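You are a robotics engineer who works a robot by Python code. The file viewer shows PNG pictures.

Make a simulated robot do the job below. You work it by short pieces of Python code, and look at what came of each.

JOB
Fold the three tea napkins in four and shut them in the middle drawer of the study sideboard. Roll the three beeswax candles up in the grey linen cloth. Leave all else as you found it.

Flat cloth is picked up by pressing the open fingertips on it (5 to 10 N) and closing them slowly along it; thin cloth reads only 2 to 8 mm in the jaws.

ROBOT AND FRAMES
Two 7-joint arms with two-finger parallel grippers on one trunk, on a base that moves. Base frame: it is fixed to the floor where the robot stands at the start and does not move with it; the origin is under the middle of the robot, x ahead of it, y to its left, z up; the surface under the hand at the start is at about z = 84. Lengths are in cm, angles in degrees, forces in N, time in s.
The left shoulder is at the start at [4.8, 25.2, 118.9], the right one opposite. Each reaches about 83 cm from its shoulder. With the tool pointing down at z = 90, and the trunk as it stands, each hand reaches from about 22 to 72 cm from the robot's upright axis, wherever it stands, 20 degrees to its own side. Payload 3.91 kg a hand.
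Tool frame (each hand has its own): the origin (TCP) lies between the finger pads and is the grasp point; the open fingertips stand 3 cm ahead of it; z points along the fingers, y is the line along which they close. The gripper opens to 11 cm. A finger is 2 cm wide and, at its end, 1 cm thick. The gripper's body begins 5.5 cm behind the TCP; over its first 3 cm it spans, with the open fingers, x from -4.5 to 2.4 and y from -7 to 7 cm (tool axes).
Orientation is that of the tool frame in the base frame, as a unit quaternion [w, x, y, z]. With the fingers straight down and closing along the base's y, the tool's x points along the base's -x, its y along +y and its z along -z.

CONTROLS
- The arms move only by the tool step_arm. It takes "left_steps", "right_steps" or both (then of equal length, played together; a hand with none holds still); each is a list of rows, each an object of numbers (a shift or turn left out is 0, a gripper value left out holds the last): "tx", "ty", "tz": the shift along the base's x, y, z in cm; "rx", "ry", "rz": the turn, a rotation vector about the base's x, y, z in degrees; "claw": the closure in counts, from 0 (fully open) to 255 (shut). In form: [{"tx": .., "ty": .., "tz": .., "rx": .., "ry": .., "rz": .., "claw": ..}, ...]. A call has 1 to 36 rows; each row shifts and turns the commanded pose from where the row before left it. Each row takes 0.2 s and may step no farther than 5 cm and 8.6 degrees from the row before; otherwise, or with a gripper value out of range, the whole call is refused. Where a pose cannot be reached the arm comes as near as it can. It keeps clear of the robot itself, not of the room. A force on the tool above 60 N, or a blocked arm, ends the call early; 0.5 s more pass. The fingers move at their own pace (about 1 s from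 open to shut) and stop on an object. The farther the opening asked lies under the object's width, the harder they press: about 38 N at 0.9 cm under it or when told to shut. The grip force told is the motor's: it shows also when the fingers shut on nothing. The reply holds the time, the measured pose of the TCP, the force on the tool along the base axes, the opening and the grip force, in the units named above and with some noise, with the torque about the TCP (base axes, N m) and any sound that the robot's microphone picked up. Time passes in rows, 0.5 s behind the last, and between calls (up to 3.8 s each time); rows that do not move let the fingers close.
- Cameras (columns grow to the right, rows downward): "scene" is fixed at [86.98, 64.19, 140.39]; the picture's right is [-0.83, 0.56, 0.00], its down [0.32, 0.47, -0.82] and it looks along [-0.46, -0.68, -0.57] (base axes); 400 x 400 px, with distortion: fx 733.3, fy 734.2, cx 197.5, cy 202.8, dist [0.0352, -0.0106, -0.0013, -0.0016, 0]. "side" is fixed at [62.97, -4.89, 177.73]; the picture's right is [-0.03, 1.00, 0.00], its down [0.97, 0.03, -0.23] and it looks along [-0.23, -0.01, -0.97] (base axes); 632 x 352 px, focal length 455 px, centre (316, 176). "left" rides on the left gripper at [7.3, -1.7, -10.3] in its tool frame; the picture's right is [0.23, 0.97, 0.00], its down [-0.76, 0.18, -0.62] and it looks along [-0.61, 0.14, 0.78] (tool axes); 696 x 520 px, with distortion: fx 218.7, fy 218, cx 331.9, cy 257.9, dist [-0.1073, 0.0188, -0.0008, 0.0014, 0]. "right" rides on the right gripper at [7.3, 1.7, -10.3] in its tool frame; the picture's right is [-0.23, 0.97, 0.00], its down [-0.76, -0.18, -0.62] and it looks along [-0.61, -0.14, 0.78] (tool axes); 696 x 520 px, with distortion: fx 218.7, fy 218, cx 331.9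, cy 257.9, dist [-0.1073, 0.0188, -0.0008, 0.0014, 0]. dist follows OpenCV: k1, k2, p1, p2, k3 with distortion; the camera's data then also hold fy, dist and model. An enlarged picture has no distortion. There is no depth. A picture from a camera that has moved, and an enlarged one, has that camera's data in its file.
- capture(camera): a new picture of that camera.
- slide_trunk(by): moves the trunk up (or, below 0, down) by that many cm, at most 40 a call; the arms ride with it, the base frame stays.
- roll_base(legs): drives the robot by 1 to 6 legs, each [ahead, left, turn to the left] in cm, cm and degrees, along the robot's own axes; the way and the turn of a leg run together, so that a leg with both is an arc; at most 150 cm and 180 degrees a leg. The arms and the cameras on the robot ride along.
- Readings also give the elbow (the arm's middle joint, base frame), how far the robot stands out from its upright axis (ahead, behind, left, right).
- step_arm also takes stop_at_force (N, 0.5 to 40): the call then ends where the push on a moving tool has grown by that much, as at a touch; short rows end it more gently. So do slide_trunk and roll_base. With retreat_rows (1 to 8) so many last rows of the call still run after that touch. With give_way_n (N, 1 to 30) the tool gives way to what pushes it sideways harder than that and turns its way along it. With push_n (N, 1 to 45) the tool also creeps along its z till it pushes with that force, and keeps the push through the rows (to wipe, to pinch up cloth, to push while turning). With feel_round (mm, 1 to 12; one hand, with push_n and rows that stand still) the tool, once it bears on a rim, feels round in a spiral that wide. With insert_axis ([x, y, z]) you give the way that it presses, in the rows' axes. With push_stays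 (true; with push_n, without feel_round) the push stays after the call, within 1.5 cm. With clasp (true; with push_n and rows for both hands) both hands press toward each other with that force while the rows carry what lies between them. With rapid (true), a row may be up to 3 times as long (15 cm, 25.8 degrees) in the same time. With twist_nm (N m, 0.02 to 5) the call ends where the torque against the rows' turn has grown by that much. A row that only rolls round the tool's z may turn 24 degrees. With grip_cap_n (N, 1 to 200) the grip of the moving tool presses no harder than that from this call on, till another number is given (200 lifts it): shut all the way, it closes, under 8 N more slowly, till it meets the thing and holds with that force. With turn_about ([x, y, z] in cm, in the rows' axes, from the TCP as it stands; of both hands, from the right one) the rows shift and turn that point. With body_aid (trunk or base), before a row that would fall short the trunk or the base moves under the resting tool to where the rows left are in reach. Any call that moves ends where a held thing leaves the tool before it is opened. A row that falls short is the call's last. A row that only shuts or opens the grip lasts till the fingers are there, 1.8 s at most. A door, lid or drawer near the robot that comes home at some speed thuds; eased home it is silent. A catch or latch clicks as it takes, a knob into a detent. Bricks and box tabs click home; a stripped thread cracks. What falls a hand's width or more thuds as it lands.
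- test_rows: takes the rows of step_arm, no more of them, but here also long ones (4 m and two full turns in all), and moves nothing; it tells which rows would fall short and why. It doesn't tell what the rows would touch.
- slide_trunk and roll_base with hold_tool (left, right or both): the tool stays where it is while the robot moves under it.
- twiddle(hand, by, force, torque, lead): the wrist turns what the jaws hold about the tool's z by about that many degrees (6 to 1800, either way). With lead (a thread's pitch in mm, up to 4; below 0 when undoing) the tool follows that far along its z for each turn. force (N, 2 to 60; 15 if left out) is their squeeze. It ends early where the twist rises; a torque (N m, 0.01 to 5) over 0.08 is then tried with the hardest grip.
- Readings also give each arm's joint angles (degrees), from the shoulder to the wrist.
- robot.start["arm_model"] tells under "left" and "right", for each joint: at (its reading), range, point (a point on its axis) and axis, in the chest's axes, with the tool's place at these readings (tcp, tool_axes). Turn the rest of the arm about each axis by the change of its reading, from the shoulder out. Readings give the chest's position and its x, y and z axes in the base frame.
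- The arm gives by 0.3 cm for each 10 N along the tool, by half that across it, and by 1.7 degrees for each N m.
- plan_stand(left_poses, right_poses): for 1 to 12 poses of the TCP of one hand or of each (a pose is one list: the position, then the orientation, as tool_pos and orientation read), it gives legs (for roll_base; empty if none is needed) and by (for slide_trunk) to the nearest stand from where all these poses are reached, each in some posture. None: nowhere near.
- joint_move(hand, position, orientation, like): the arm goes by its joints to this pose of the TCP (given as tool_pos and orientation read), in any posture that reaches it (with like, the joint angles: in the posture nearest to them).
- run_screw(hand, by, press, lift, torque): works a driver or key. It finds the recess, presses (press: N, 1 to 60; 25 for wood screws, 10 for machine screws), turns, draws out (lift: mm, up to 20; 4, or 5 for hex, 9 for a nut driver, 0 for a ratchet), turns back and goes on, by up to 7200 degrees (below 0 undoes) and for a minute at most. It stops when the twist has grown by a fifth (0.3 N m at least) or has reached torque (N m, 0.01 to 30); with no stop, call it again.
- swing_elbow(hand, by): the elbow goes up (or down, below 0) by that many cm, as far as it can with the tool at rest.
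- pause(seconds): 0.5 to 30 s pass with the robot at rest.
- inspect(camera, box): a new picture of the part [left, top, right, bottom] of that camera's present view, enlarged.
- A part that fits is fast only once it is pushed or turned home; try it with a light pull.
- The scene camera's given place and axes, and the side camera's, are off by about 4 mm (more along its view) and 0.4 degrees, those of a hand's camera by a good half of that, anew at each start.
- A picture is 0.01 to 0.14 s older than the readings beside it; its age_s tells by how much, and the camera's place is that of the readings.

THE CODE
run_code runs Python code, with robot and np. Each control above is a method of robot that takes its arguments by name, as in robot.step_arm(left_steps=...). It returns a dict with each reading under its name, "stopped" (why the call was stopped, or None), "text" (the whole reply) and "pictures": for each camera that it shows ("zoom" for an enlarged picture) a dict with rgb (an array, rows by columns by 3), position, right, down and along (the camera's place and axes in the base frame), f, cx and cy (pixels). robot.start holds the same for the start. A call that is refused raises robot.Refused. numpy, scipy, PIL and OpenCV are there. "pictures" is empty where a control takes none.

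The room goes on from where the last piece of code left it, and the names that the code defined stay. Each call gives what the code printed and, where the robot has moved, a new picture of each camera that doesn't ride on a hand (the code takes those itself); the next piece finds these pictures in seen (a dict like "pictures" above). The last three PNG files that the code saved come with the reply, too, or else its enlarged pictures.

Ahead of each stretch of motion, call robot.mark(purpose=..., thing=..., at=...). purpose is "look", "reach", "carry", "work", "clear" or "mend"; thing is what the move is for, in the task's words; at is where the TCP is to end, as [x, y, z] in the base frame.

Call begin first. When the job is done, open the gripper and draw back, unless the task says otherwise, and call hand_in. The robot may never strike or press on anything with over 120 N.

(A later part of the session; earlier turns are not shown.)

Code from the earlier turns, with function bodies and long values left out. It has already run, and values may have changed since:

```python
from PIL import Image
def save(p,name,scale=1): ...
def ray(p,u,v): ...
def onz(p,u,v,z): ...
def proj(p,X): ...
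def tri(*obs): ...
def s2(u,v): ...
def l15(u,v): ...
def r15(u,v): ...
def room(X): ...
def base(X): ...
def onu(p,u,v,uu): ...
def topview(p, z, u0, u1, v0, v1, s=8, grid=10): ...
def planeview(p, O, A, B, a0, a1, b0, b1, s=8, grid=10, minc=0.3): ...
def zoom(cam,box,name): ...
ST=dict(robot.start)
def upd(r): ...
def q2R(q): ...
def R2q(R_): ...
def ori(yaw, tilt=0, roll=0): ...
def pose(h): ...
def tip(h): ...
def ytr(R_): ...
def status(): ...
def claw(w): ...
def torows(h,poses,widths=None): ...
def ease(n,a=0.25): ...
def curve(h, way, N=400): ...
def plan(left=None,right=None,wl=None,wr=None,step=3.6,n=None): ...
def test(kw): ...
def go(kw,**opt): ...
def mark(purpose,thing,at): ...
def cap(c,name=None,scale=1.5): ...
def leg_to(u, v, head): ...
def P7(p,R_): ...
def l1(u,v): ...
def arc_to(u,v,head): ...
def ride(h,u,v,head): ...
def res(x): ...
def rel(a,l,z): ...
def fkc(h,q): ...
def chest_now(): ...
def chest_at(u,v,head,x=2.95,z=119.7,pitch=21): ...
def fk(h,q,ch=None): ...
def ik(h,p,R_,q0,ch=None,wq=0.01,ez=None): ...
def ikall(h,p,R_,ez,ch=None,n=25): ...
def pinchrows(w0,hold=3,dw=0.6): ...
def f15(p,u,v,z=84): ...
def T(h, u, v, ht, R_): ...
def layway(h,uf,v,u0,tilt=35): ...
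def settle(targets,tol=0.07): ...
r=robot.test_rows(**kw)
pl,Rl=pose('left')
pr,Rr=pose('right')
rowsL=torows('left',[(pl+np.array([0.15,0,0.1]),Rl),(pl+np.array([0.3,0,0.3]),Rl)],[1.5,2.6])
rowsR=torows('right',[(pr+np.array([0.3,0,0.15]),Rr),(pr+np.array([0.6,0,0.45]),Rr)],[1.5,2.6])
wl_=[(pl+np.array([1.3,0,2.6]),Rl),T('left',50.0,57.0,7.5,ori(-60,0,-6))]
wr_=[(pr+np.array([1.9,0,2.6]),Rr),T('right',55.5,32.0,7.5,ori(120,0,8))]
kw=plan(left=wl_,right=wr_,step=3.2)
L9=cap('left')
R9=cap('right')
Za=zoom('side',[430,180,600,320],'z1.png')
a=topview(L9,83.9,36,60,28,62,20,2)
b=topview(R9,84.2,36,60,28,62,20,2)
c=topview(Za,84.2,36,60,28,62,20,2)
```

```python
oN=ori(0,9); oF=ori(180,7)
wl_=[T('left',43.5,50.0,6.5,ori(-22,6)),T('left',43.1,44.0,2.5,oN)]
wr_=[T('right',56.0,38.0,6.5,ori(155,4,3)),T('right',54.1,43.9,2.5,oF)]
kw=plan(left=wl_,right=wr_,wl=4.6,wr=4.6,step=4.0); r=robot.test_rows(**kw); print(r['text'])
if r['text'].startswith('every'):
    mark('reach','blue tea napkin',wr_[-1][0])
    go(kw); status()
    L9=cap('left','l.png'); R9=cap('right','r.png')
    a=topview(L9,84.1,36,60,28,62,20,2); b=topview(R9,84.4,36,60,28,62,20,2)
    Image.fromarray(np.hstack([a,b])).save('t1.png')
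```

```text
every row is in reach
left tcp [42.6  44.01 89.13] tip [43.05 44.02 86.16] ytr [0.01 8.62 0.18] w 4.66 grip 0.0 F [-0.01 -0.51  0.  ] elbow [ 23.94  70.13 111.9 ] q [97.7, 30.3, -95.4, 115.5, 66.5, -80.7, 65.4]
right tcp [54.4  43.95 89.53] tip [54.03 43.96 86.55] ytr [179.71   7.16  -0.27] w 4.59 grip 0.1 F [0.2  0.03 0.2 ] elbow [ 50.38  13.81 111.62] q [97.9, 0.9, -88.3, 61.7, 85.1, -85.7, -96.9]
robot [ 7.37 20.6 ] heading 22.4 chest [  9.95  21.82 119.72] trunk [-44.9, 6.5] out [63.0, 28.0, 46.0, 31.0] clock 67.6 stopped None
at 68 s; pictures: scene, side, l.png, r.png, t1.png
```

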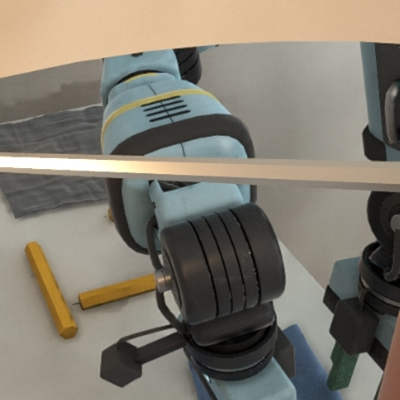

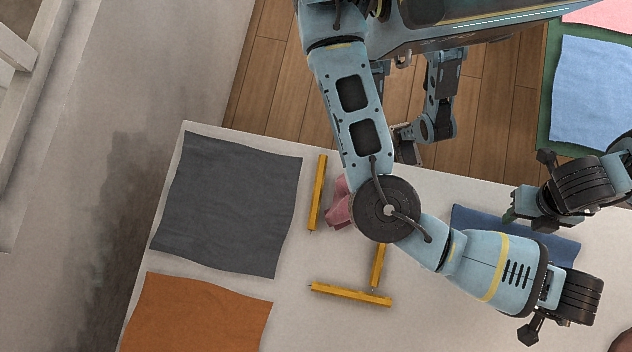

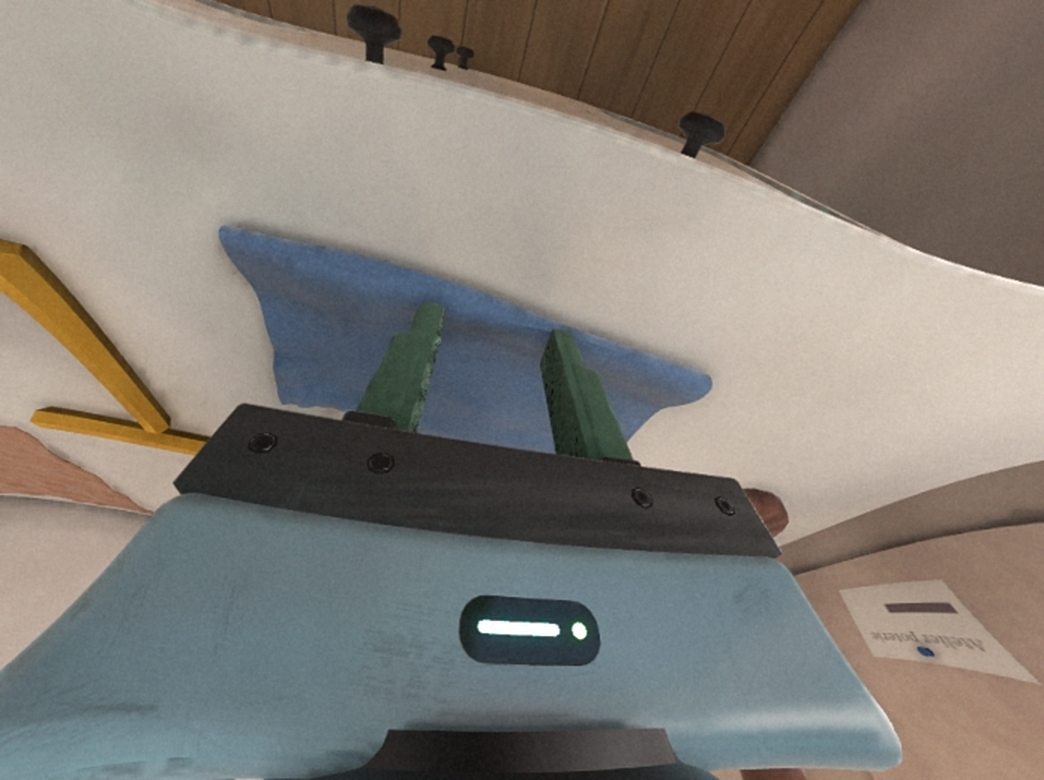

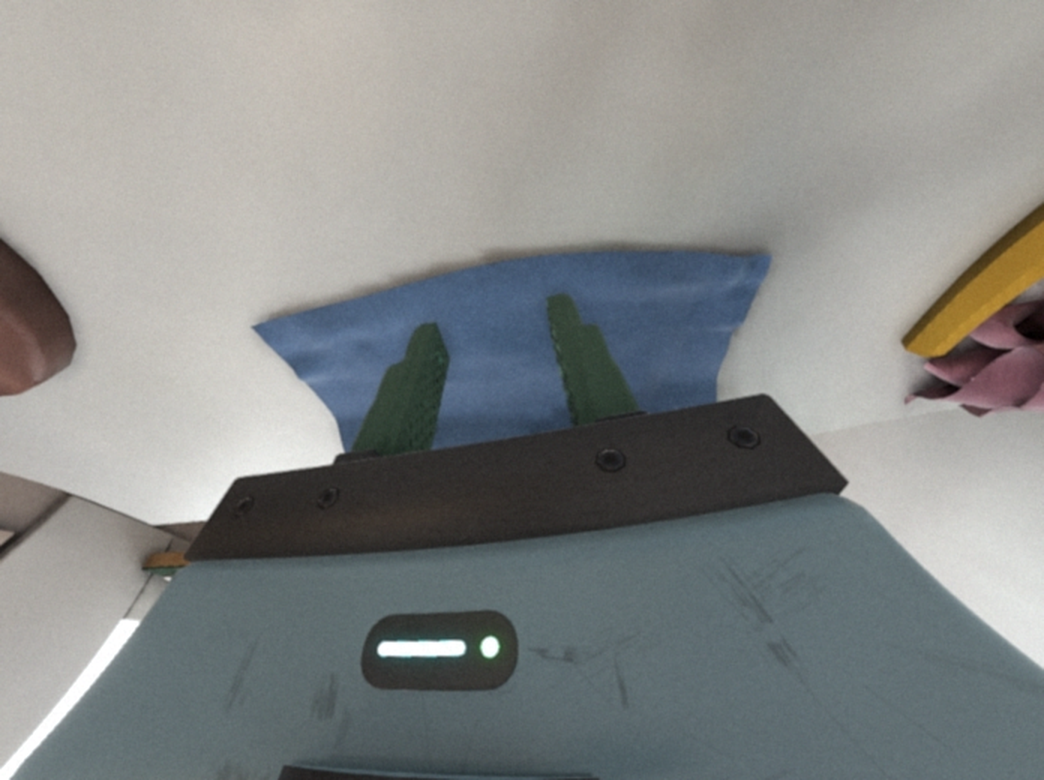

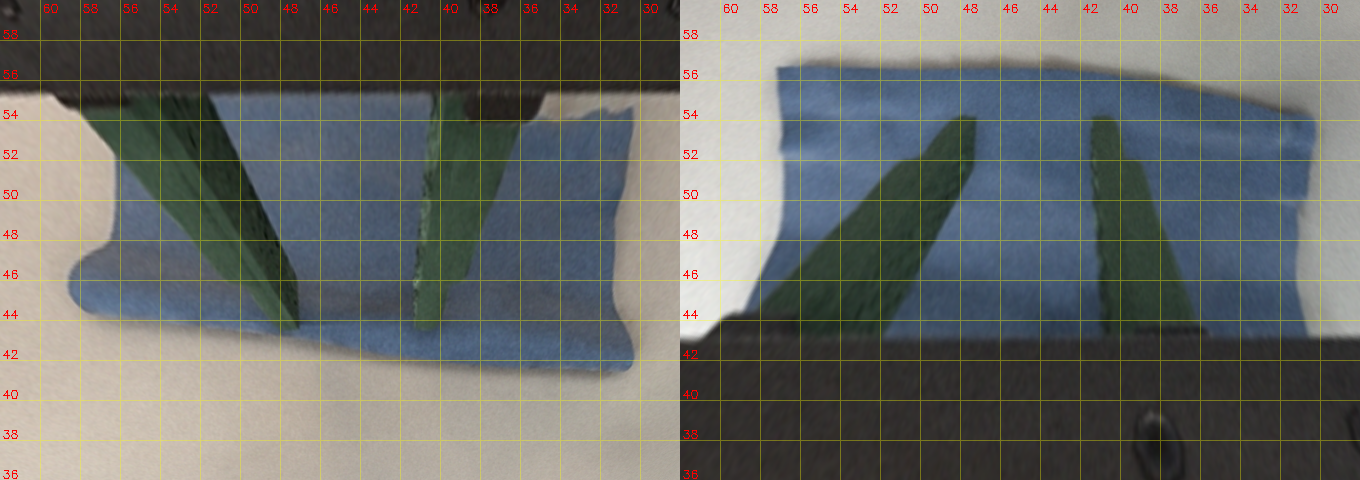

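```python
wl_=[T('left',42.9,43.9,0.8,oN)]; wr_=[T('right',54.3,43.8,0.8,oF)]
mark('reach','blue tea napkin',wr_[-1][0])
go(plan(left=wl_,right=wr_,n=2))
mark('work','blue tea napkin',wr_[-1][0])
r=upd(robot.step_arm(left_steps=pinchrows(4.6,2,0.65),right_steps=pinchrows(4.6,2,0.65),push_n=7)); status()
Za=zoom('left',[200,130,480,330],'z1.png'); Zb=zoom('right',[190,130,470,330],'z2.png'); Zc=zoom('side',[430,180,600,320],'z3.png')
```

```text
left tcp [42.59 43.84 86.75] tip [43.07 43.82 83.79] ytr [-0.18  9.13 -0.34] w 0.0 grip 19.1 F [-0.62 -0.52  5.8 ] elbow [ 23.68  69.9  110.31] q [94.9, 30.0, -96.5, 113.9, 63.2, -78.4, 64.7]
right tcp [54.5  43.82 87.15] tip [54.15 43.85 84.17] ytr [-179.81    6.71   -0.46] w 0.18 grip 32.4 F [-0.47  0.93  8.1 ] elbow [ 49.93  14.02 110.29] q [95.7, 0.4, -89.0, 59.9, 83.2, -83.7, -98.4]
robot [ 7.37 20.6 ] heading 22.4 chest [  9.83  21.8  119.74] trunk [-44.9, 6.5] out [63.0, 28.0, 46.0, 31.0] clock 76.8 stopped None
at 77 s; pictures: scene, side, z1.png, z2.png, z3.png
```

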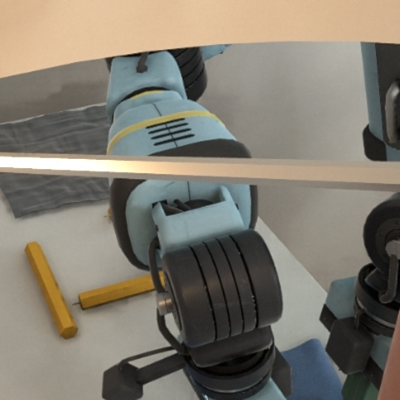

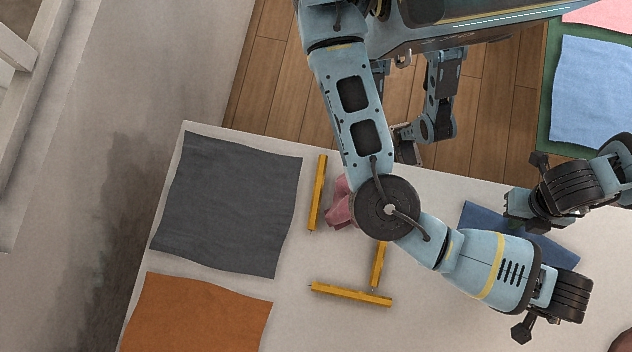

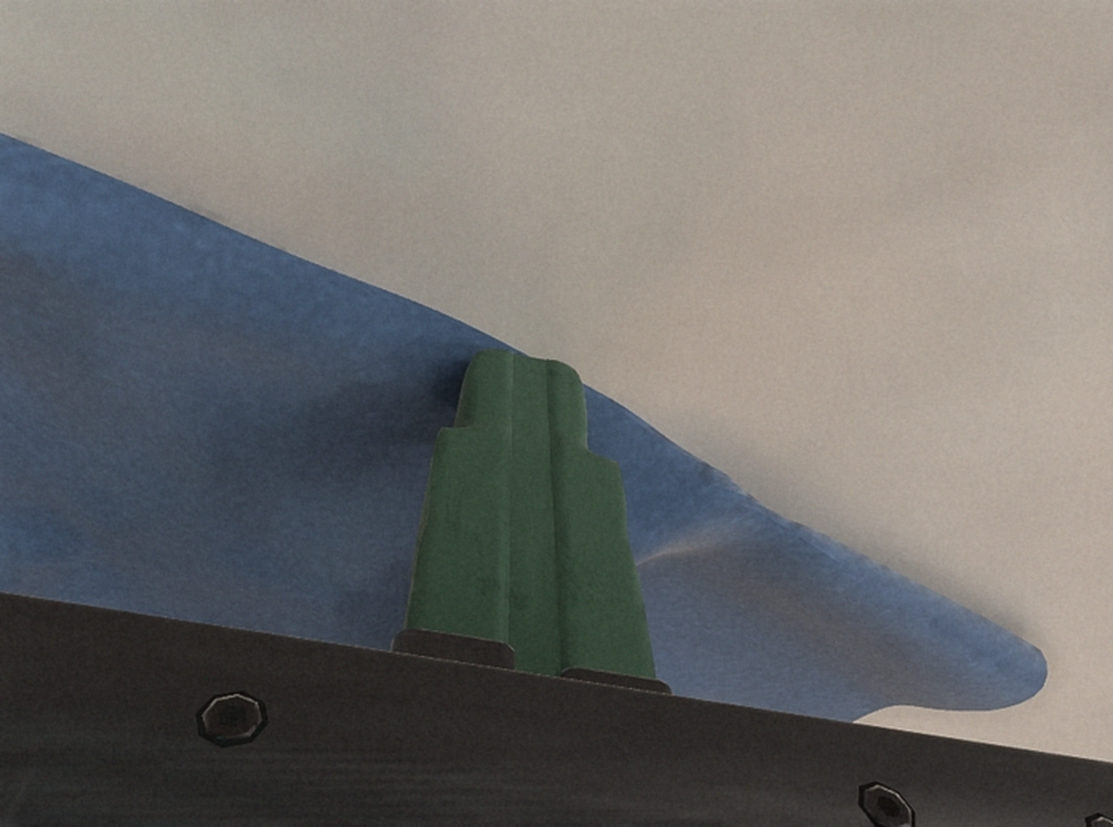

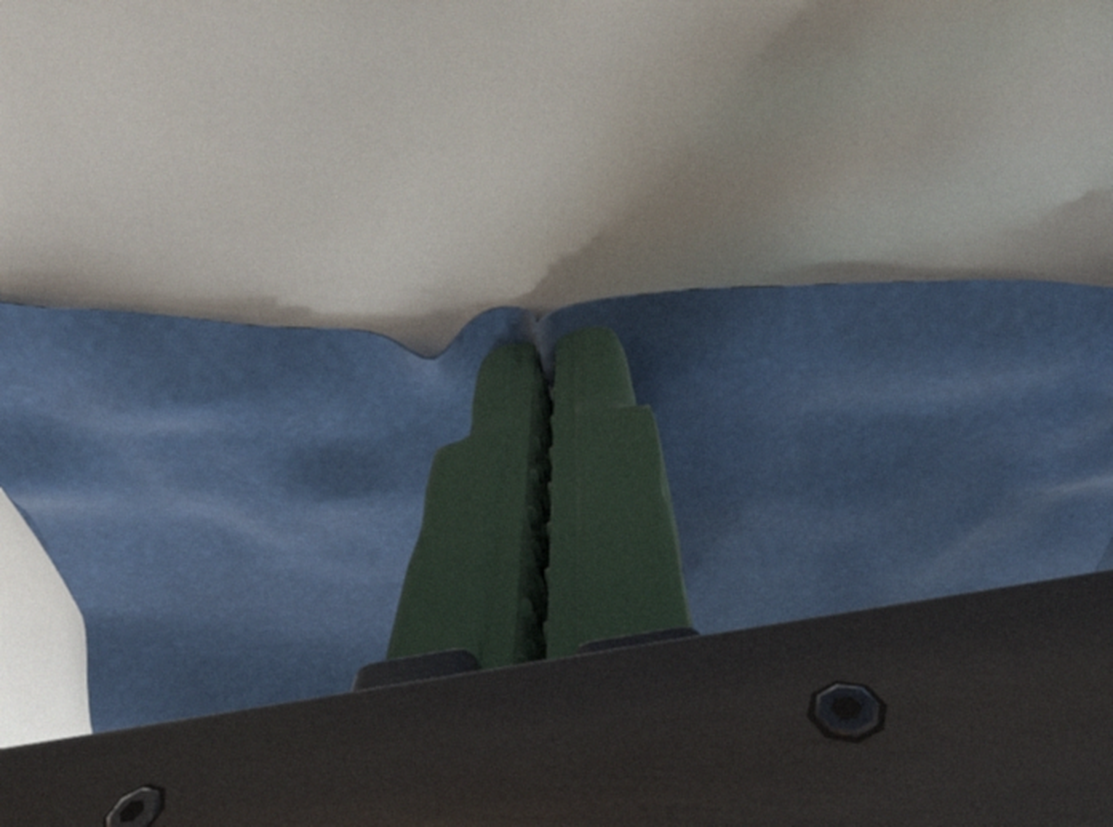

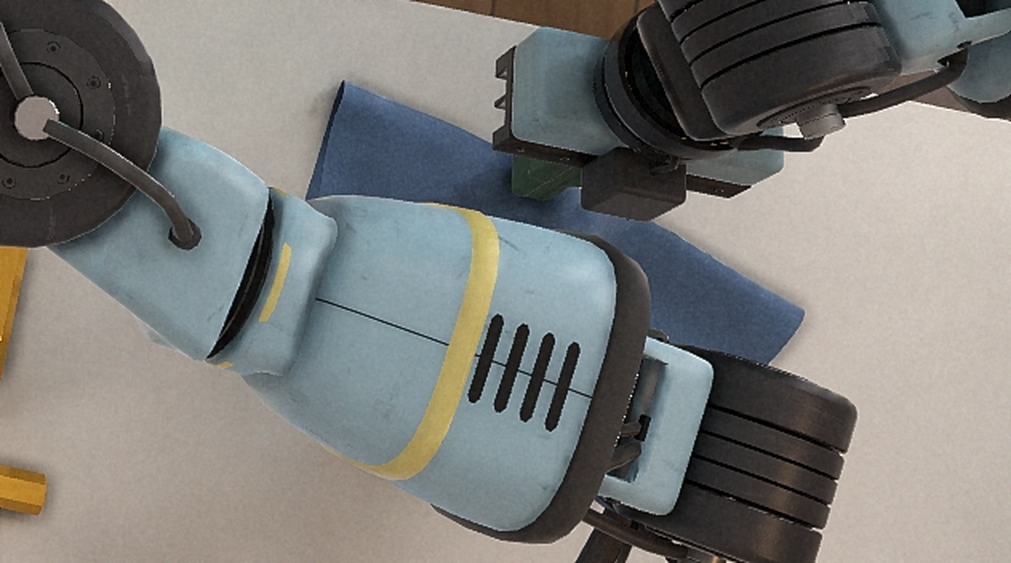

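```python
def fz(p,u,v,z=84.2): return room(onz(p,u/1.6-0.19,v/1.6-0.19,z))
a_=fz(Zc,343,80,84.8); b_=fz(Zc,805,312,84.8); print(a_,b_,(a_+b_)/2,np.degrees(np.arctan2(b_[0]-a_[0],b_[1]-a_[1])))
L9=cap('left'); R9=cap('right')
a=topview(L9,84.5,36,62,28,62,20,2); b=topview(R9,84.4,36,62,28,62,20,2)
Image.fromarray(np.hstack([a,b])).save('t1.png')
Zb=zoom('right',[280,180,370,250],'z2.png')
```

```text
[40.31 33.23 84.8 ] [47.35 57.41 84.8 ] [43.83 45.32 84.8 ] 16.25022036533453
at 77 s; pictures: t1.png, z2.png
```

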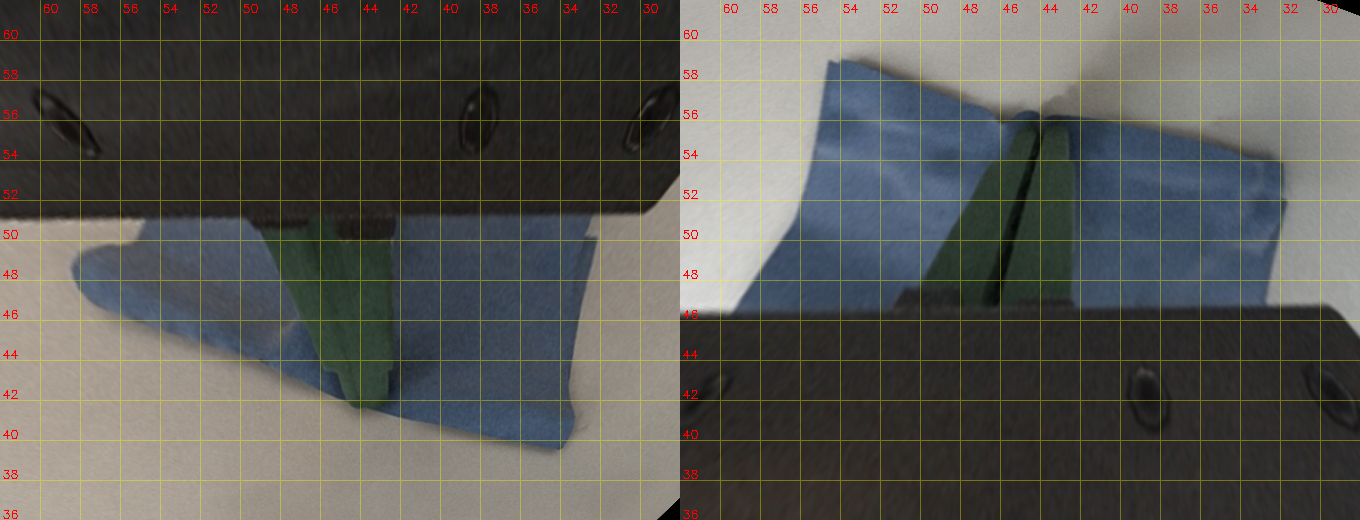

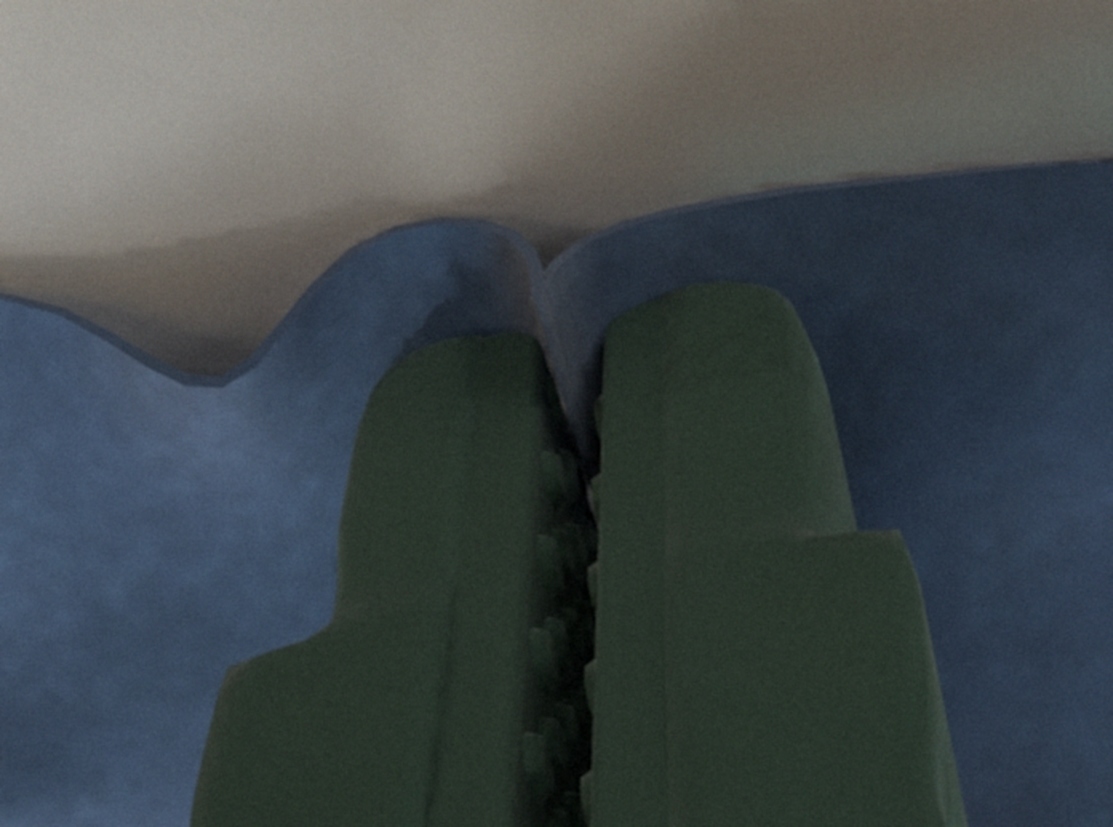

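```python
tr=tip('right')
wr_=[T('right',tr[0],tr[1],0.5,ori(180,17))]
oN=ori(-11,1.5)
wl_=[T('left',43.3,43.9,2.0,ori(-3,7)),T('left',44.8,44.9,2.6,ori(-9,3)),T('left',45.4,45.15,0.9,oN)]
kw=plan(left=wl_,right=wr_,step=1.5); 
for i,r_ in enumerate(kw['left_steps']): r_['claw']=255 if i<1 else claw(5.0)
r=robot.test_rows(**kw); print(r['text'],len(kw['left_steps']))
if r['text'].startswith('every'):
    mark('mend','blue tea napkin',wl_[-1][0])
    go(kw); status()
    Za=zoom('left',[200,130,480,330],'z1.png')
```

```text
every row is in reach 8
left tcp [45.34 45.21 87.28] tip [45.43 45.22 84.28] ytr [-10.83   1.52   0.63] w 5.03 grip 0.2 F [ 0.21 -0.06 -0.3 ] elbow [ 25.44  68.58 111.41] q [97.2, 26.5, -95.3, 103.0, 73.9, -81.2, 45.2]
right tcp [55.12 43.83 87.3 ] tip [54.23 43.81 84.44] ytr [-180.     17.4     0.38] w 0.18 grip 32.0 F [-0.2   0.57  4.5 ] elbow [ 48.66  15.93 110.  ] q [94.5, -3.6, -84.8, 45.9, 90.3, -89.1, -109.2]
robot [ 7.37 20.6 ] heading 22.4 chest [  9.96  21.8  119.74] trunk [-44.9, 6.5] out [65.0, 28.0, 44.0, 31.0] clock 78.8 stopped None
at 79 s; pictures: scene, side, z1.png
```

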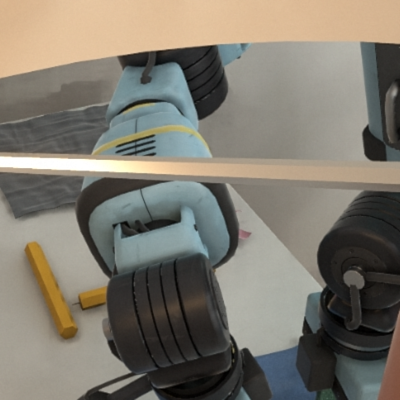

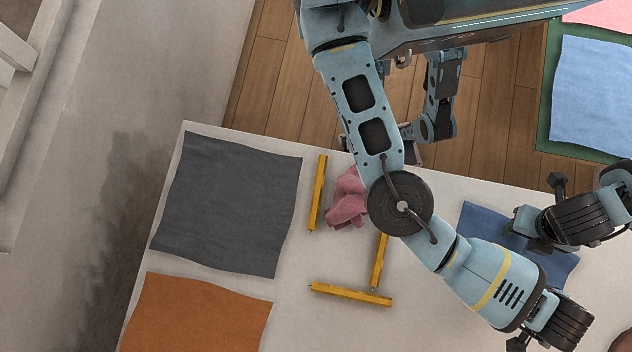

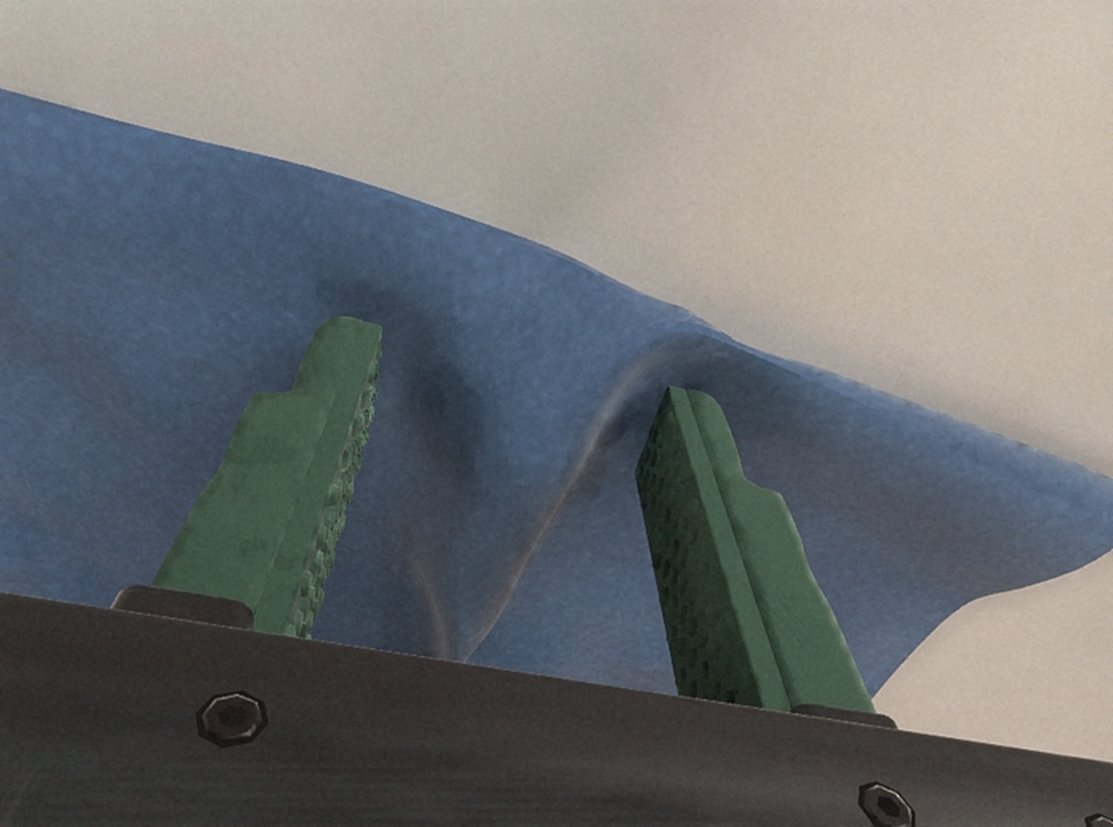

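```python
mark('work','blue tea napkin',pose('left')[0])
r=upd(robot.step_arm(left_steps=pinchrows(5.0,2,0.75),push_n=8)); status()
Za=zoom('left',[200,130,480,330],'z1.png'); Zb=zoom('right',[190,130,470,330],'z2.png')
```

```text
left tcp [45.42 45.27 86.68] tip [45.51 45.27 83.68] ytr [-10.83   1.58   0.29] w 0.63 grip 6.1 F [-0.49  1.03  8.3 ] elbow [ 25.36  68.47 111.02] q [96.4, 26.5, -95.3, 102.3, 73.3, -80.6, 44.6]
right tcp [55.1  43.82 87.3 ] tip [54.2  43.79 84.44] ytr [-179.9    17.28    0.47] w 0.18 grip 32.3 F [0.54 0.4  4.5 ] elbow [ 48.66  15.93 110.  ] q [94.5, -3.6, -84.8, 45.8, 90.2, -89.1, -109.2]
robot [ 7.37 20.6 ] heading 22.4 chest [  9.86  21.79 119.73] trunk [-44.9, 6.5] out [65.0, 28.0, 44.0, 31.0] clock 86.7 stopped None
at 87 s; pictures: scene, side, z1.png, z2.png
```

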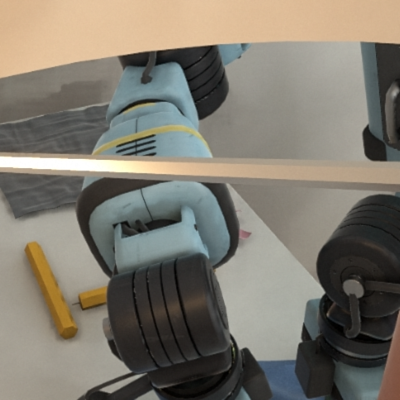

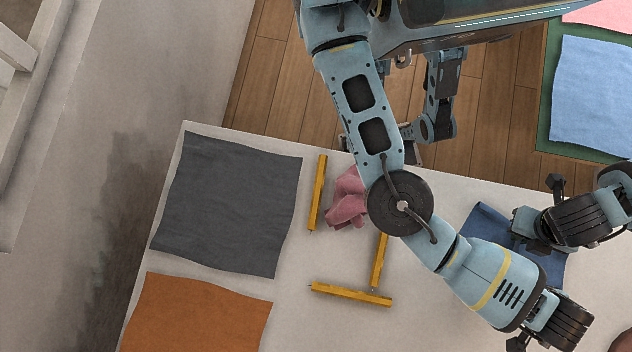

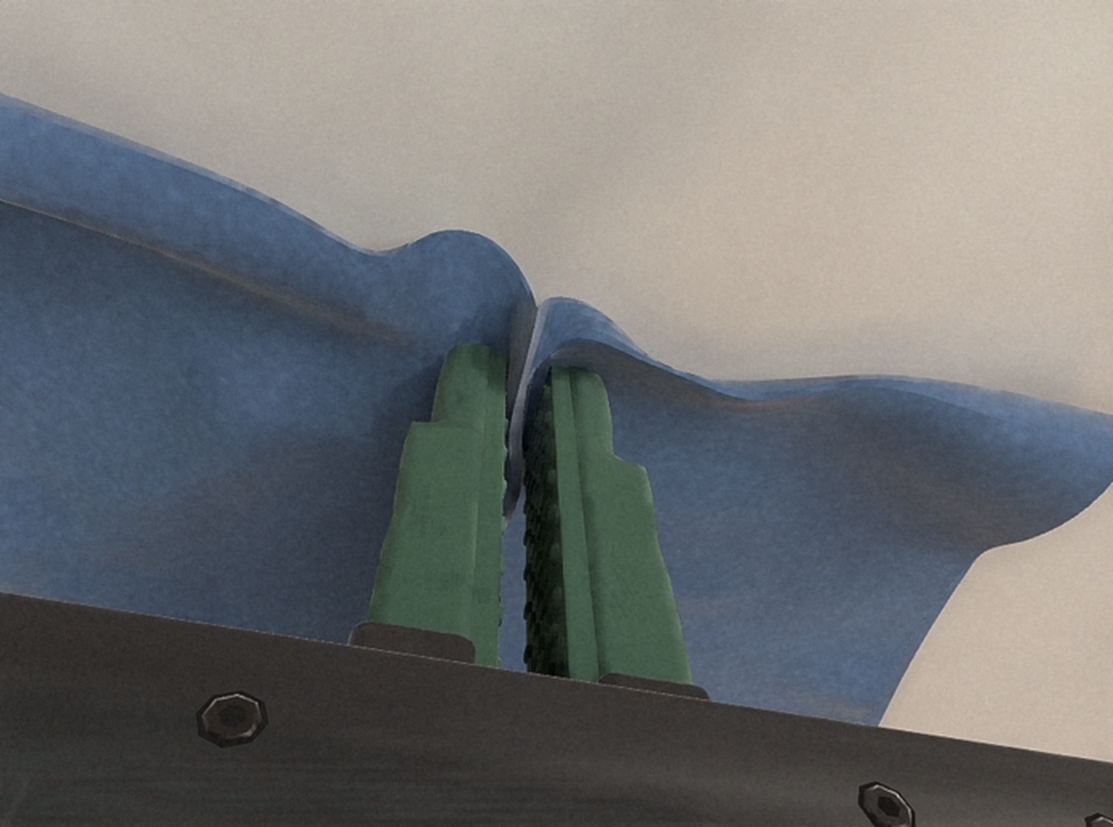

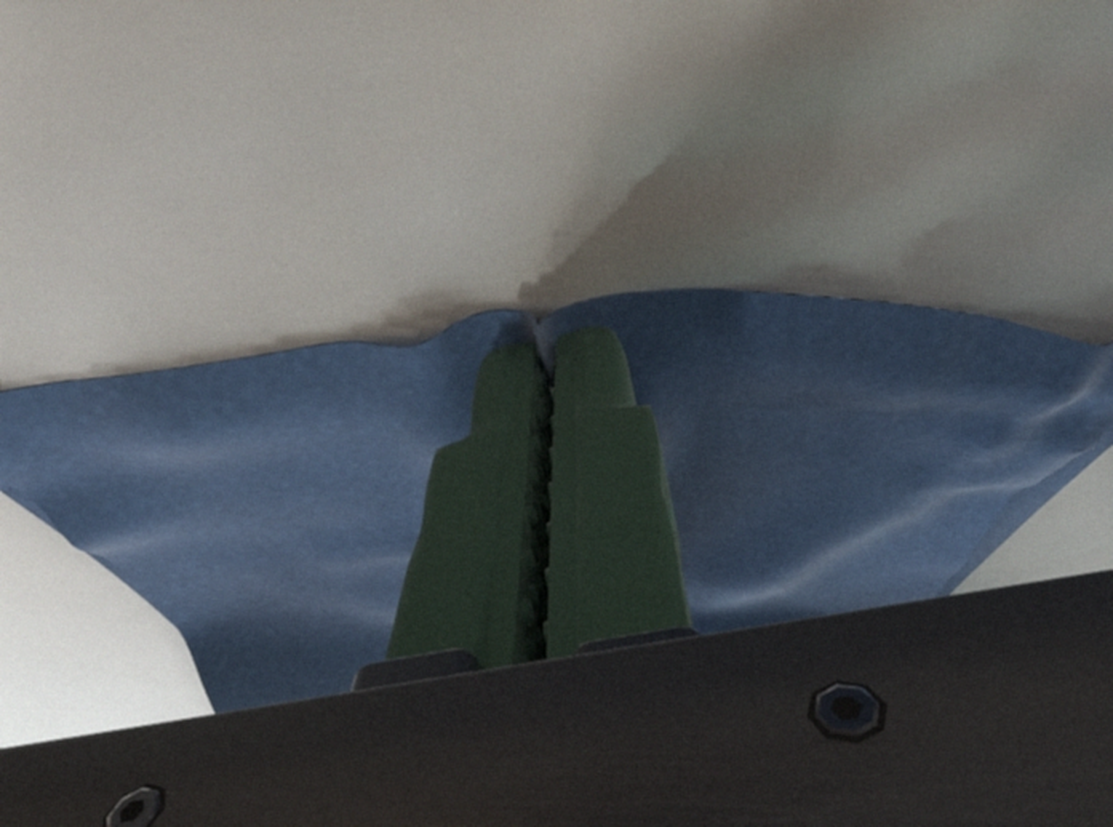

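```python
r=upd(robot.step_arm(left_steps=[dict(claw=255)])); print(ST['left_width'],ST['left_grasp_force'])
if ST['left_grasp_force']>20 and ST['left_width']>0.05:
    tl=tip('left');tr=tip('right')
    wl_=[T('left',tl[0]-0.3,tl[1],6.0,ori(-11,8))]; wr_=[T('right',tr[0]-0.3,tr[1],6.0,ori(172,12))]
    mark('work','blue tea napkin',wl_[-1][0])
    go(plan(left=wl_,right=wr_,n=5)); status()
L9=cap('left','l.png'); R9=cap('right','r.png')
```

```text
0.63 6.2
at 87 s; pictures: scene, side, l.png, r.png
```

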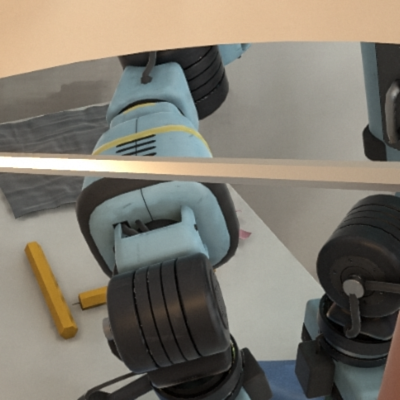

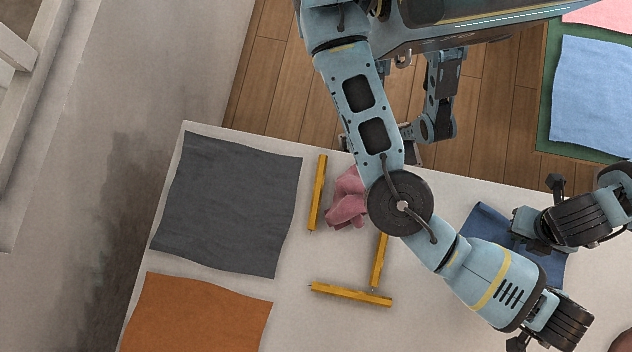

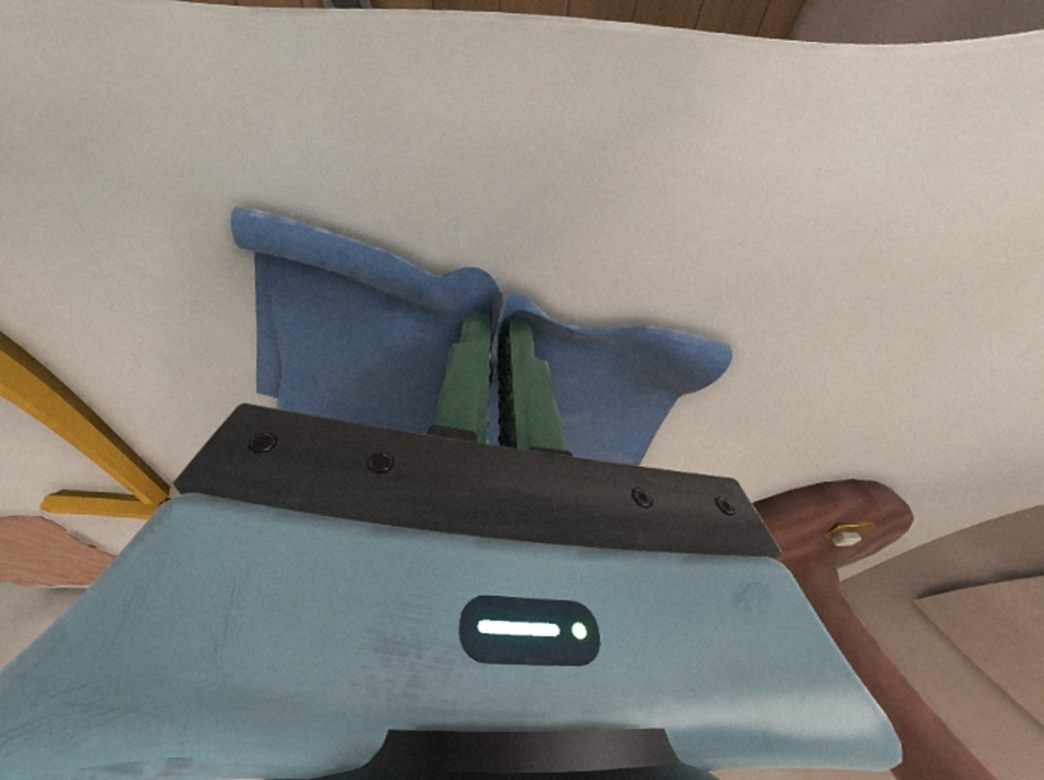

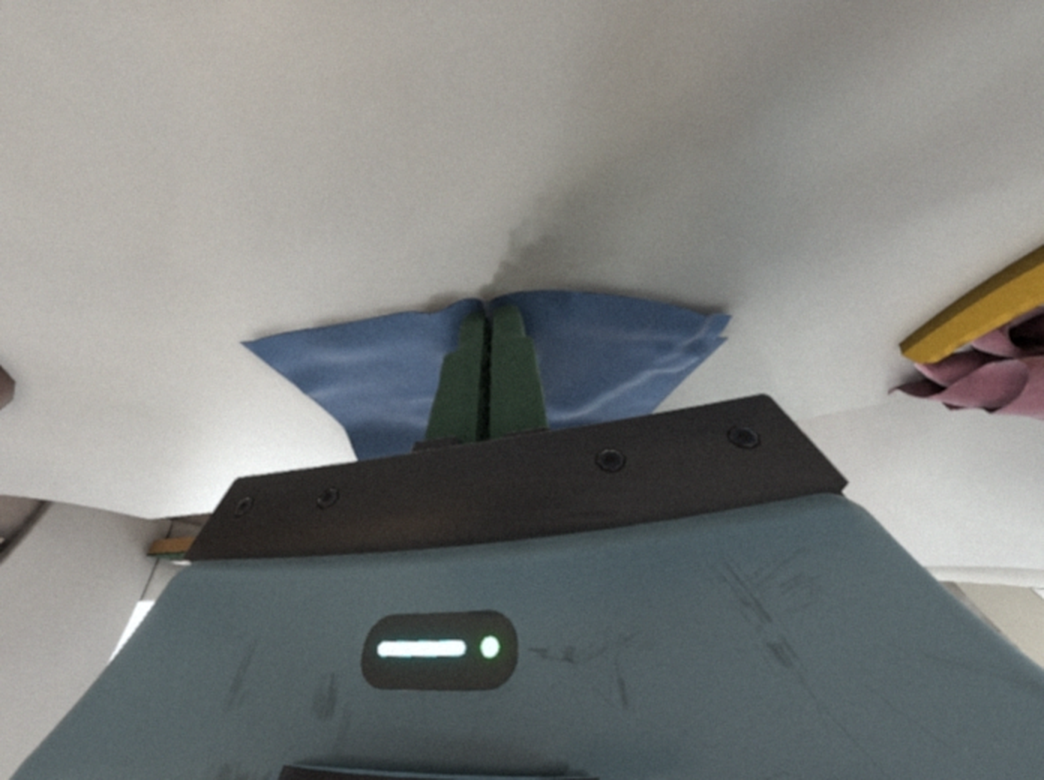

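```python
r=upd(robot.step_arm(left_steps=[dict(claw=claw(1.25)),dict(claw=255)])); print(ST['left_width'],ST['left_grasp_force'])
if ST['left_grasp_force']>20 and ST['left_width']>0.05:
    tl=tip('left');tr=tip('right')
    wl_=[T('left',tl[0]-0.3,tl[1],6.0,ori(-11,8))]; wr_=[T('right',tr[0]-0.3,tr[1],6.0,ori(172,12))]
    mark('work','blue tea napkin',wl_[-1][0])
    go(plan(left=wl_,right=wr_,n=5)); status()
L9=cap('left','l.png'); R9=cap('right','r.png')
```

```text
0.22 37.7
left tcp [44.79 45.31 92.34] tip [45.18 45.24 89.37] ytr [-10.75   7.58  -0.01] w 0.22 grip 37.9 F [ 0.03 -0.2  -0.4 ] elbow [ 23.88  70.52 113.2 ] q [99.9, 31.0, -91.1, 111.7, 73.0, -82.3, 48.6]
right tcp [54.51 43.72 92.76] tip [53.88 43.81 89.83] ytr [171.76  12.21  -0.01] w 0.18 grip 32.1 F [-0.06 -0.21 -0.2 ] elbow [ 50.77  13.27 112.2 ] q [98.4, 2.1, -82.9, 61.6, 88.1, -89.9, -90.7]
robot [ 7.37 20.6 ] heading 22.4 chest [  9.99  21.81 119.71] trunk [-44.8, 6.6] out [62.0, 28.0, 46.0, 31.0] clock 90.3 stopped None
at 90 s; pictures: scene, side, l.png, r.png
```

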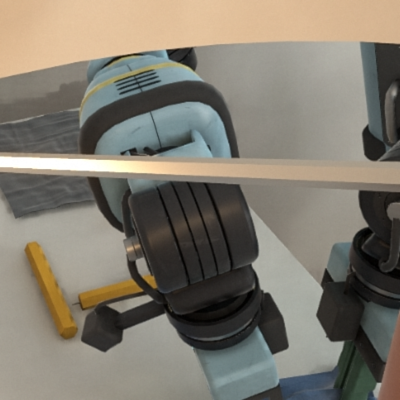

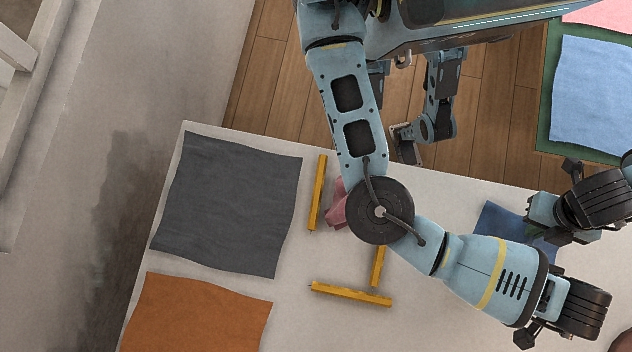

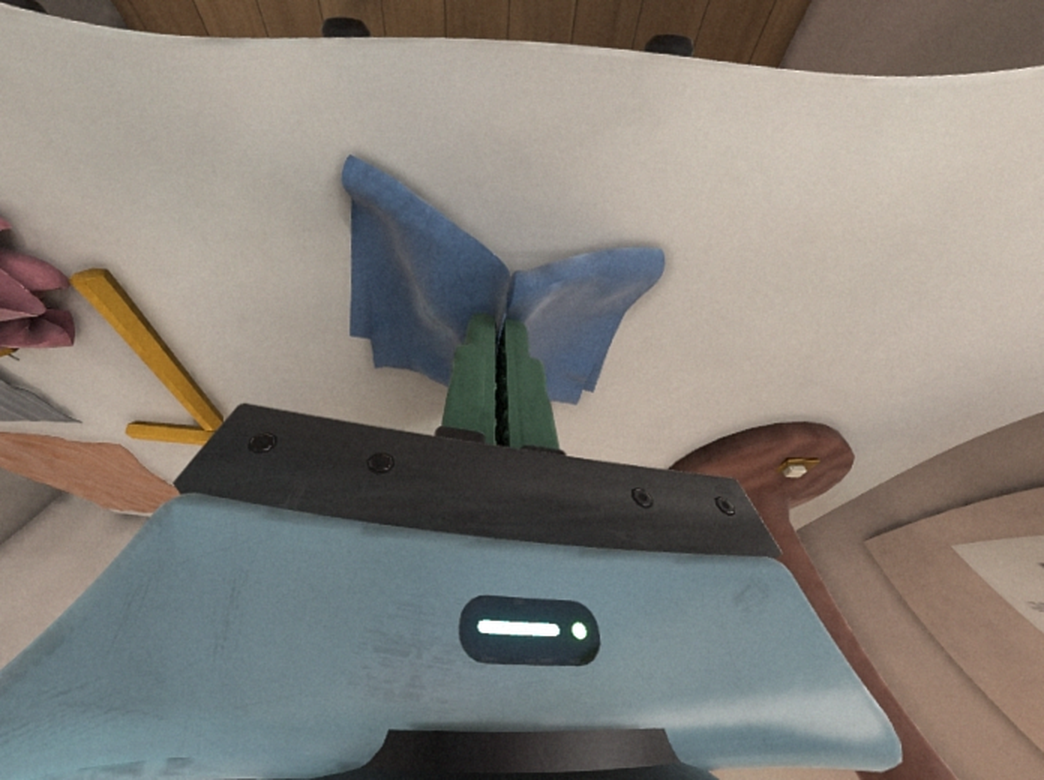

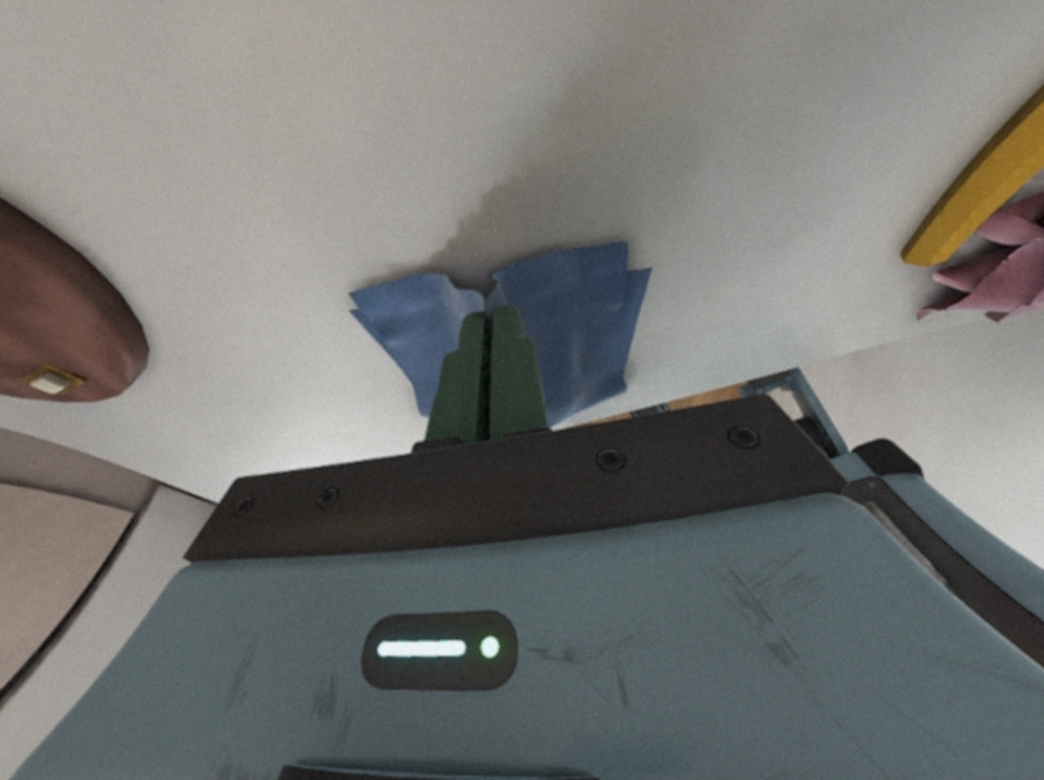

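```python
tr=tip('right')
ps=[T('right',u,v,ht,ori(172,t)) for u,v,ht,t in [(53.8,43.85,5.0,12.5),(53.6,43.9,4.2,13),(53.4,43.95,3.6,13.5),(53.3,44.0,3.2,14)]]
kw=dict(right_steps=torows('right',ps,[2.0,4.0,5.0,5.0])); r=robot.test_rows(**kw); print(r['text'])
mark('mend','blue tea napkin',ps[-1][0])
go(kw); status()
Za=zoom('left',[200,90,480,330],'z1.png'); Zb=zoom('right',[190,110,470,330],'z2.png')
```

```text
every row is in reach
left tcp [44.75 45.34 92.35] tip [45.16 45.25 89.38] ytr [-10.74   8.07  -0.15] w 0.22 grip 38.0 F [ 0.2   0.03 -0.6 ] elbow [ 23.75  70.62 113.2 ] q [99.8, 31.3, -91.0, 112.1, 72.7, -81.9, 48.7]
right tcp [54.03 43.93 90.19] tip [53.32 44.03 87.28] ytr [172.09  13.72  -0.04] w 5.03 grip 0.0 F [0.1  0.02 0.2 ] elbow [ 50.19  13.56 110.72] q [95.8, 1.1, -83.1, 59.2, 87.4, -88.3, -92.8]
robot [ 7.37 20.6 ] heading 22.4 chest [  9.97  21.81 119.72] trunk [-44.8, 6.6] out [62.0, 28.0, 46.0, 31.0] clock 91.6 stopped None
at 92 s; pictures: scene, side, z1.png, z2.png
```

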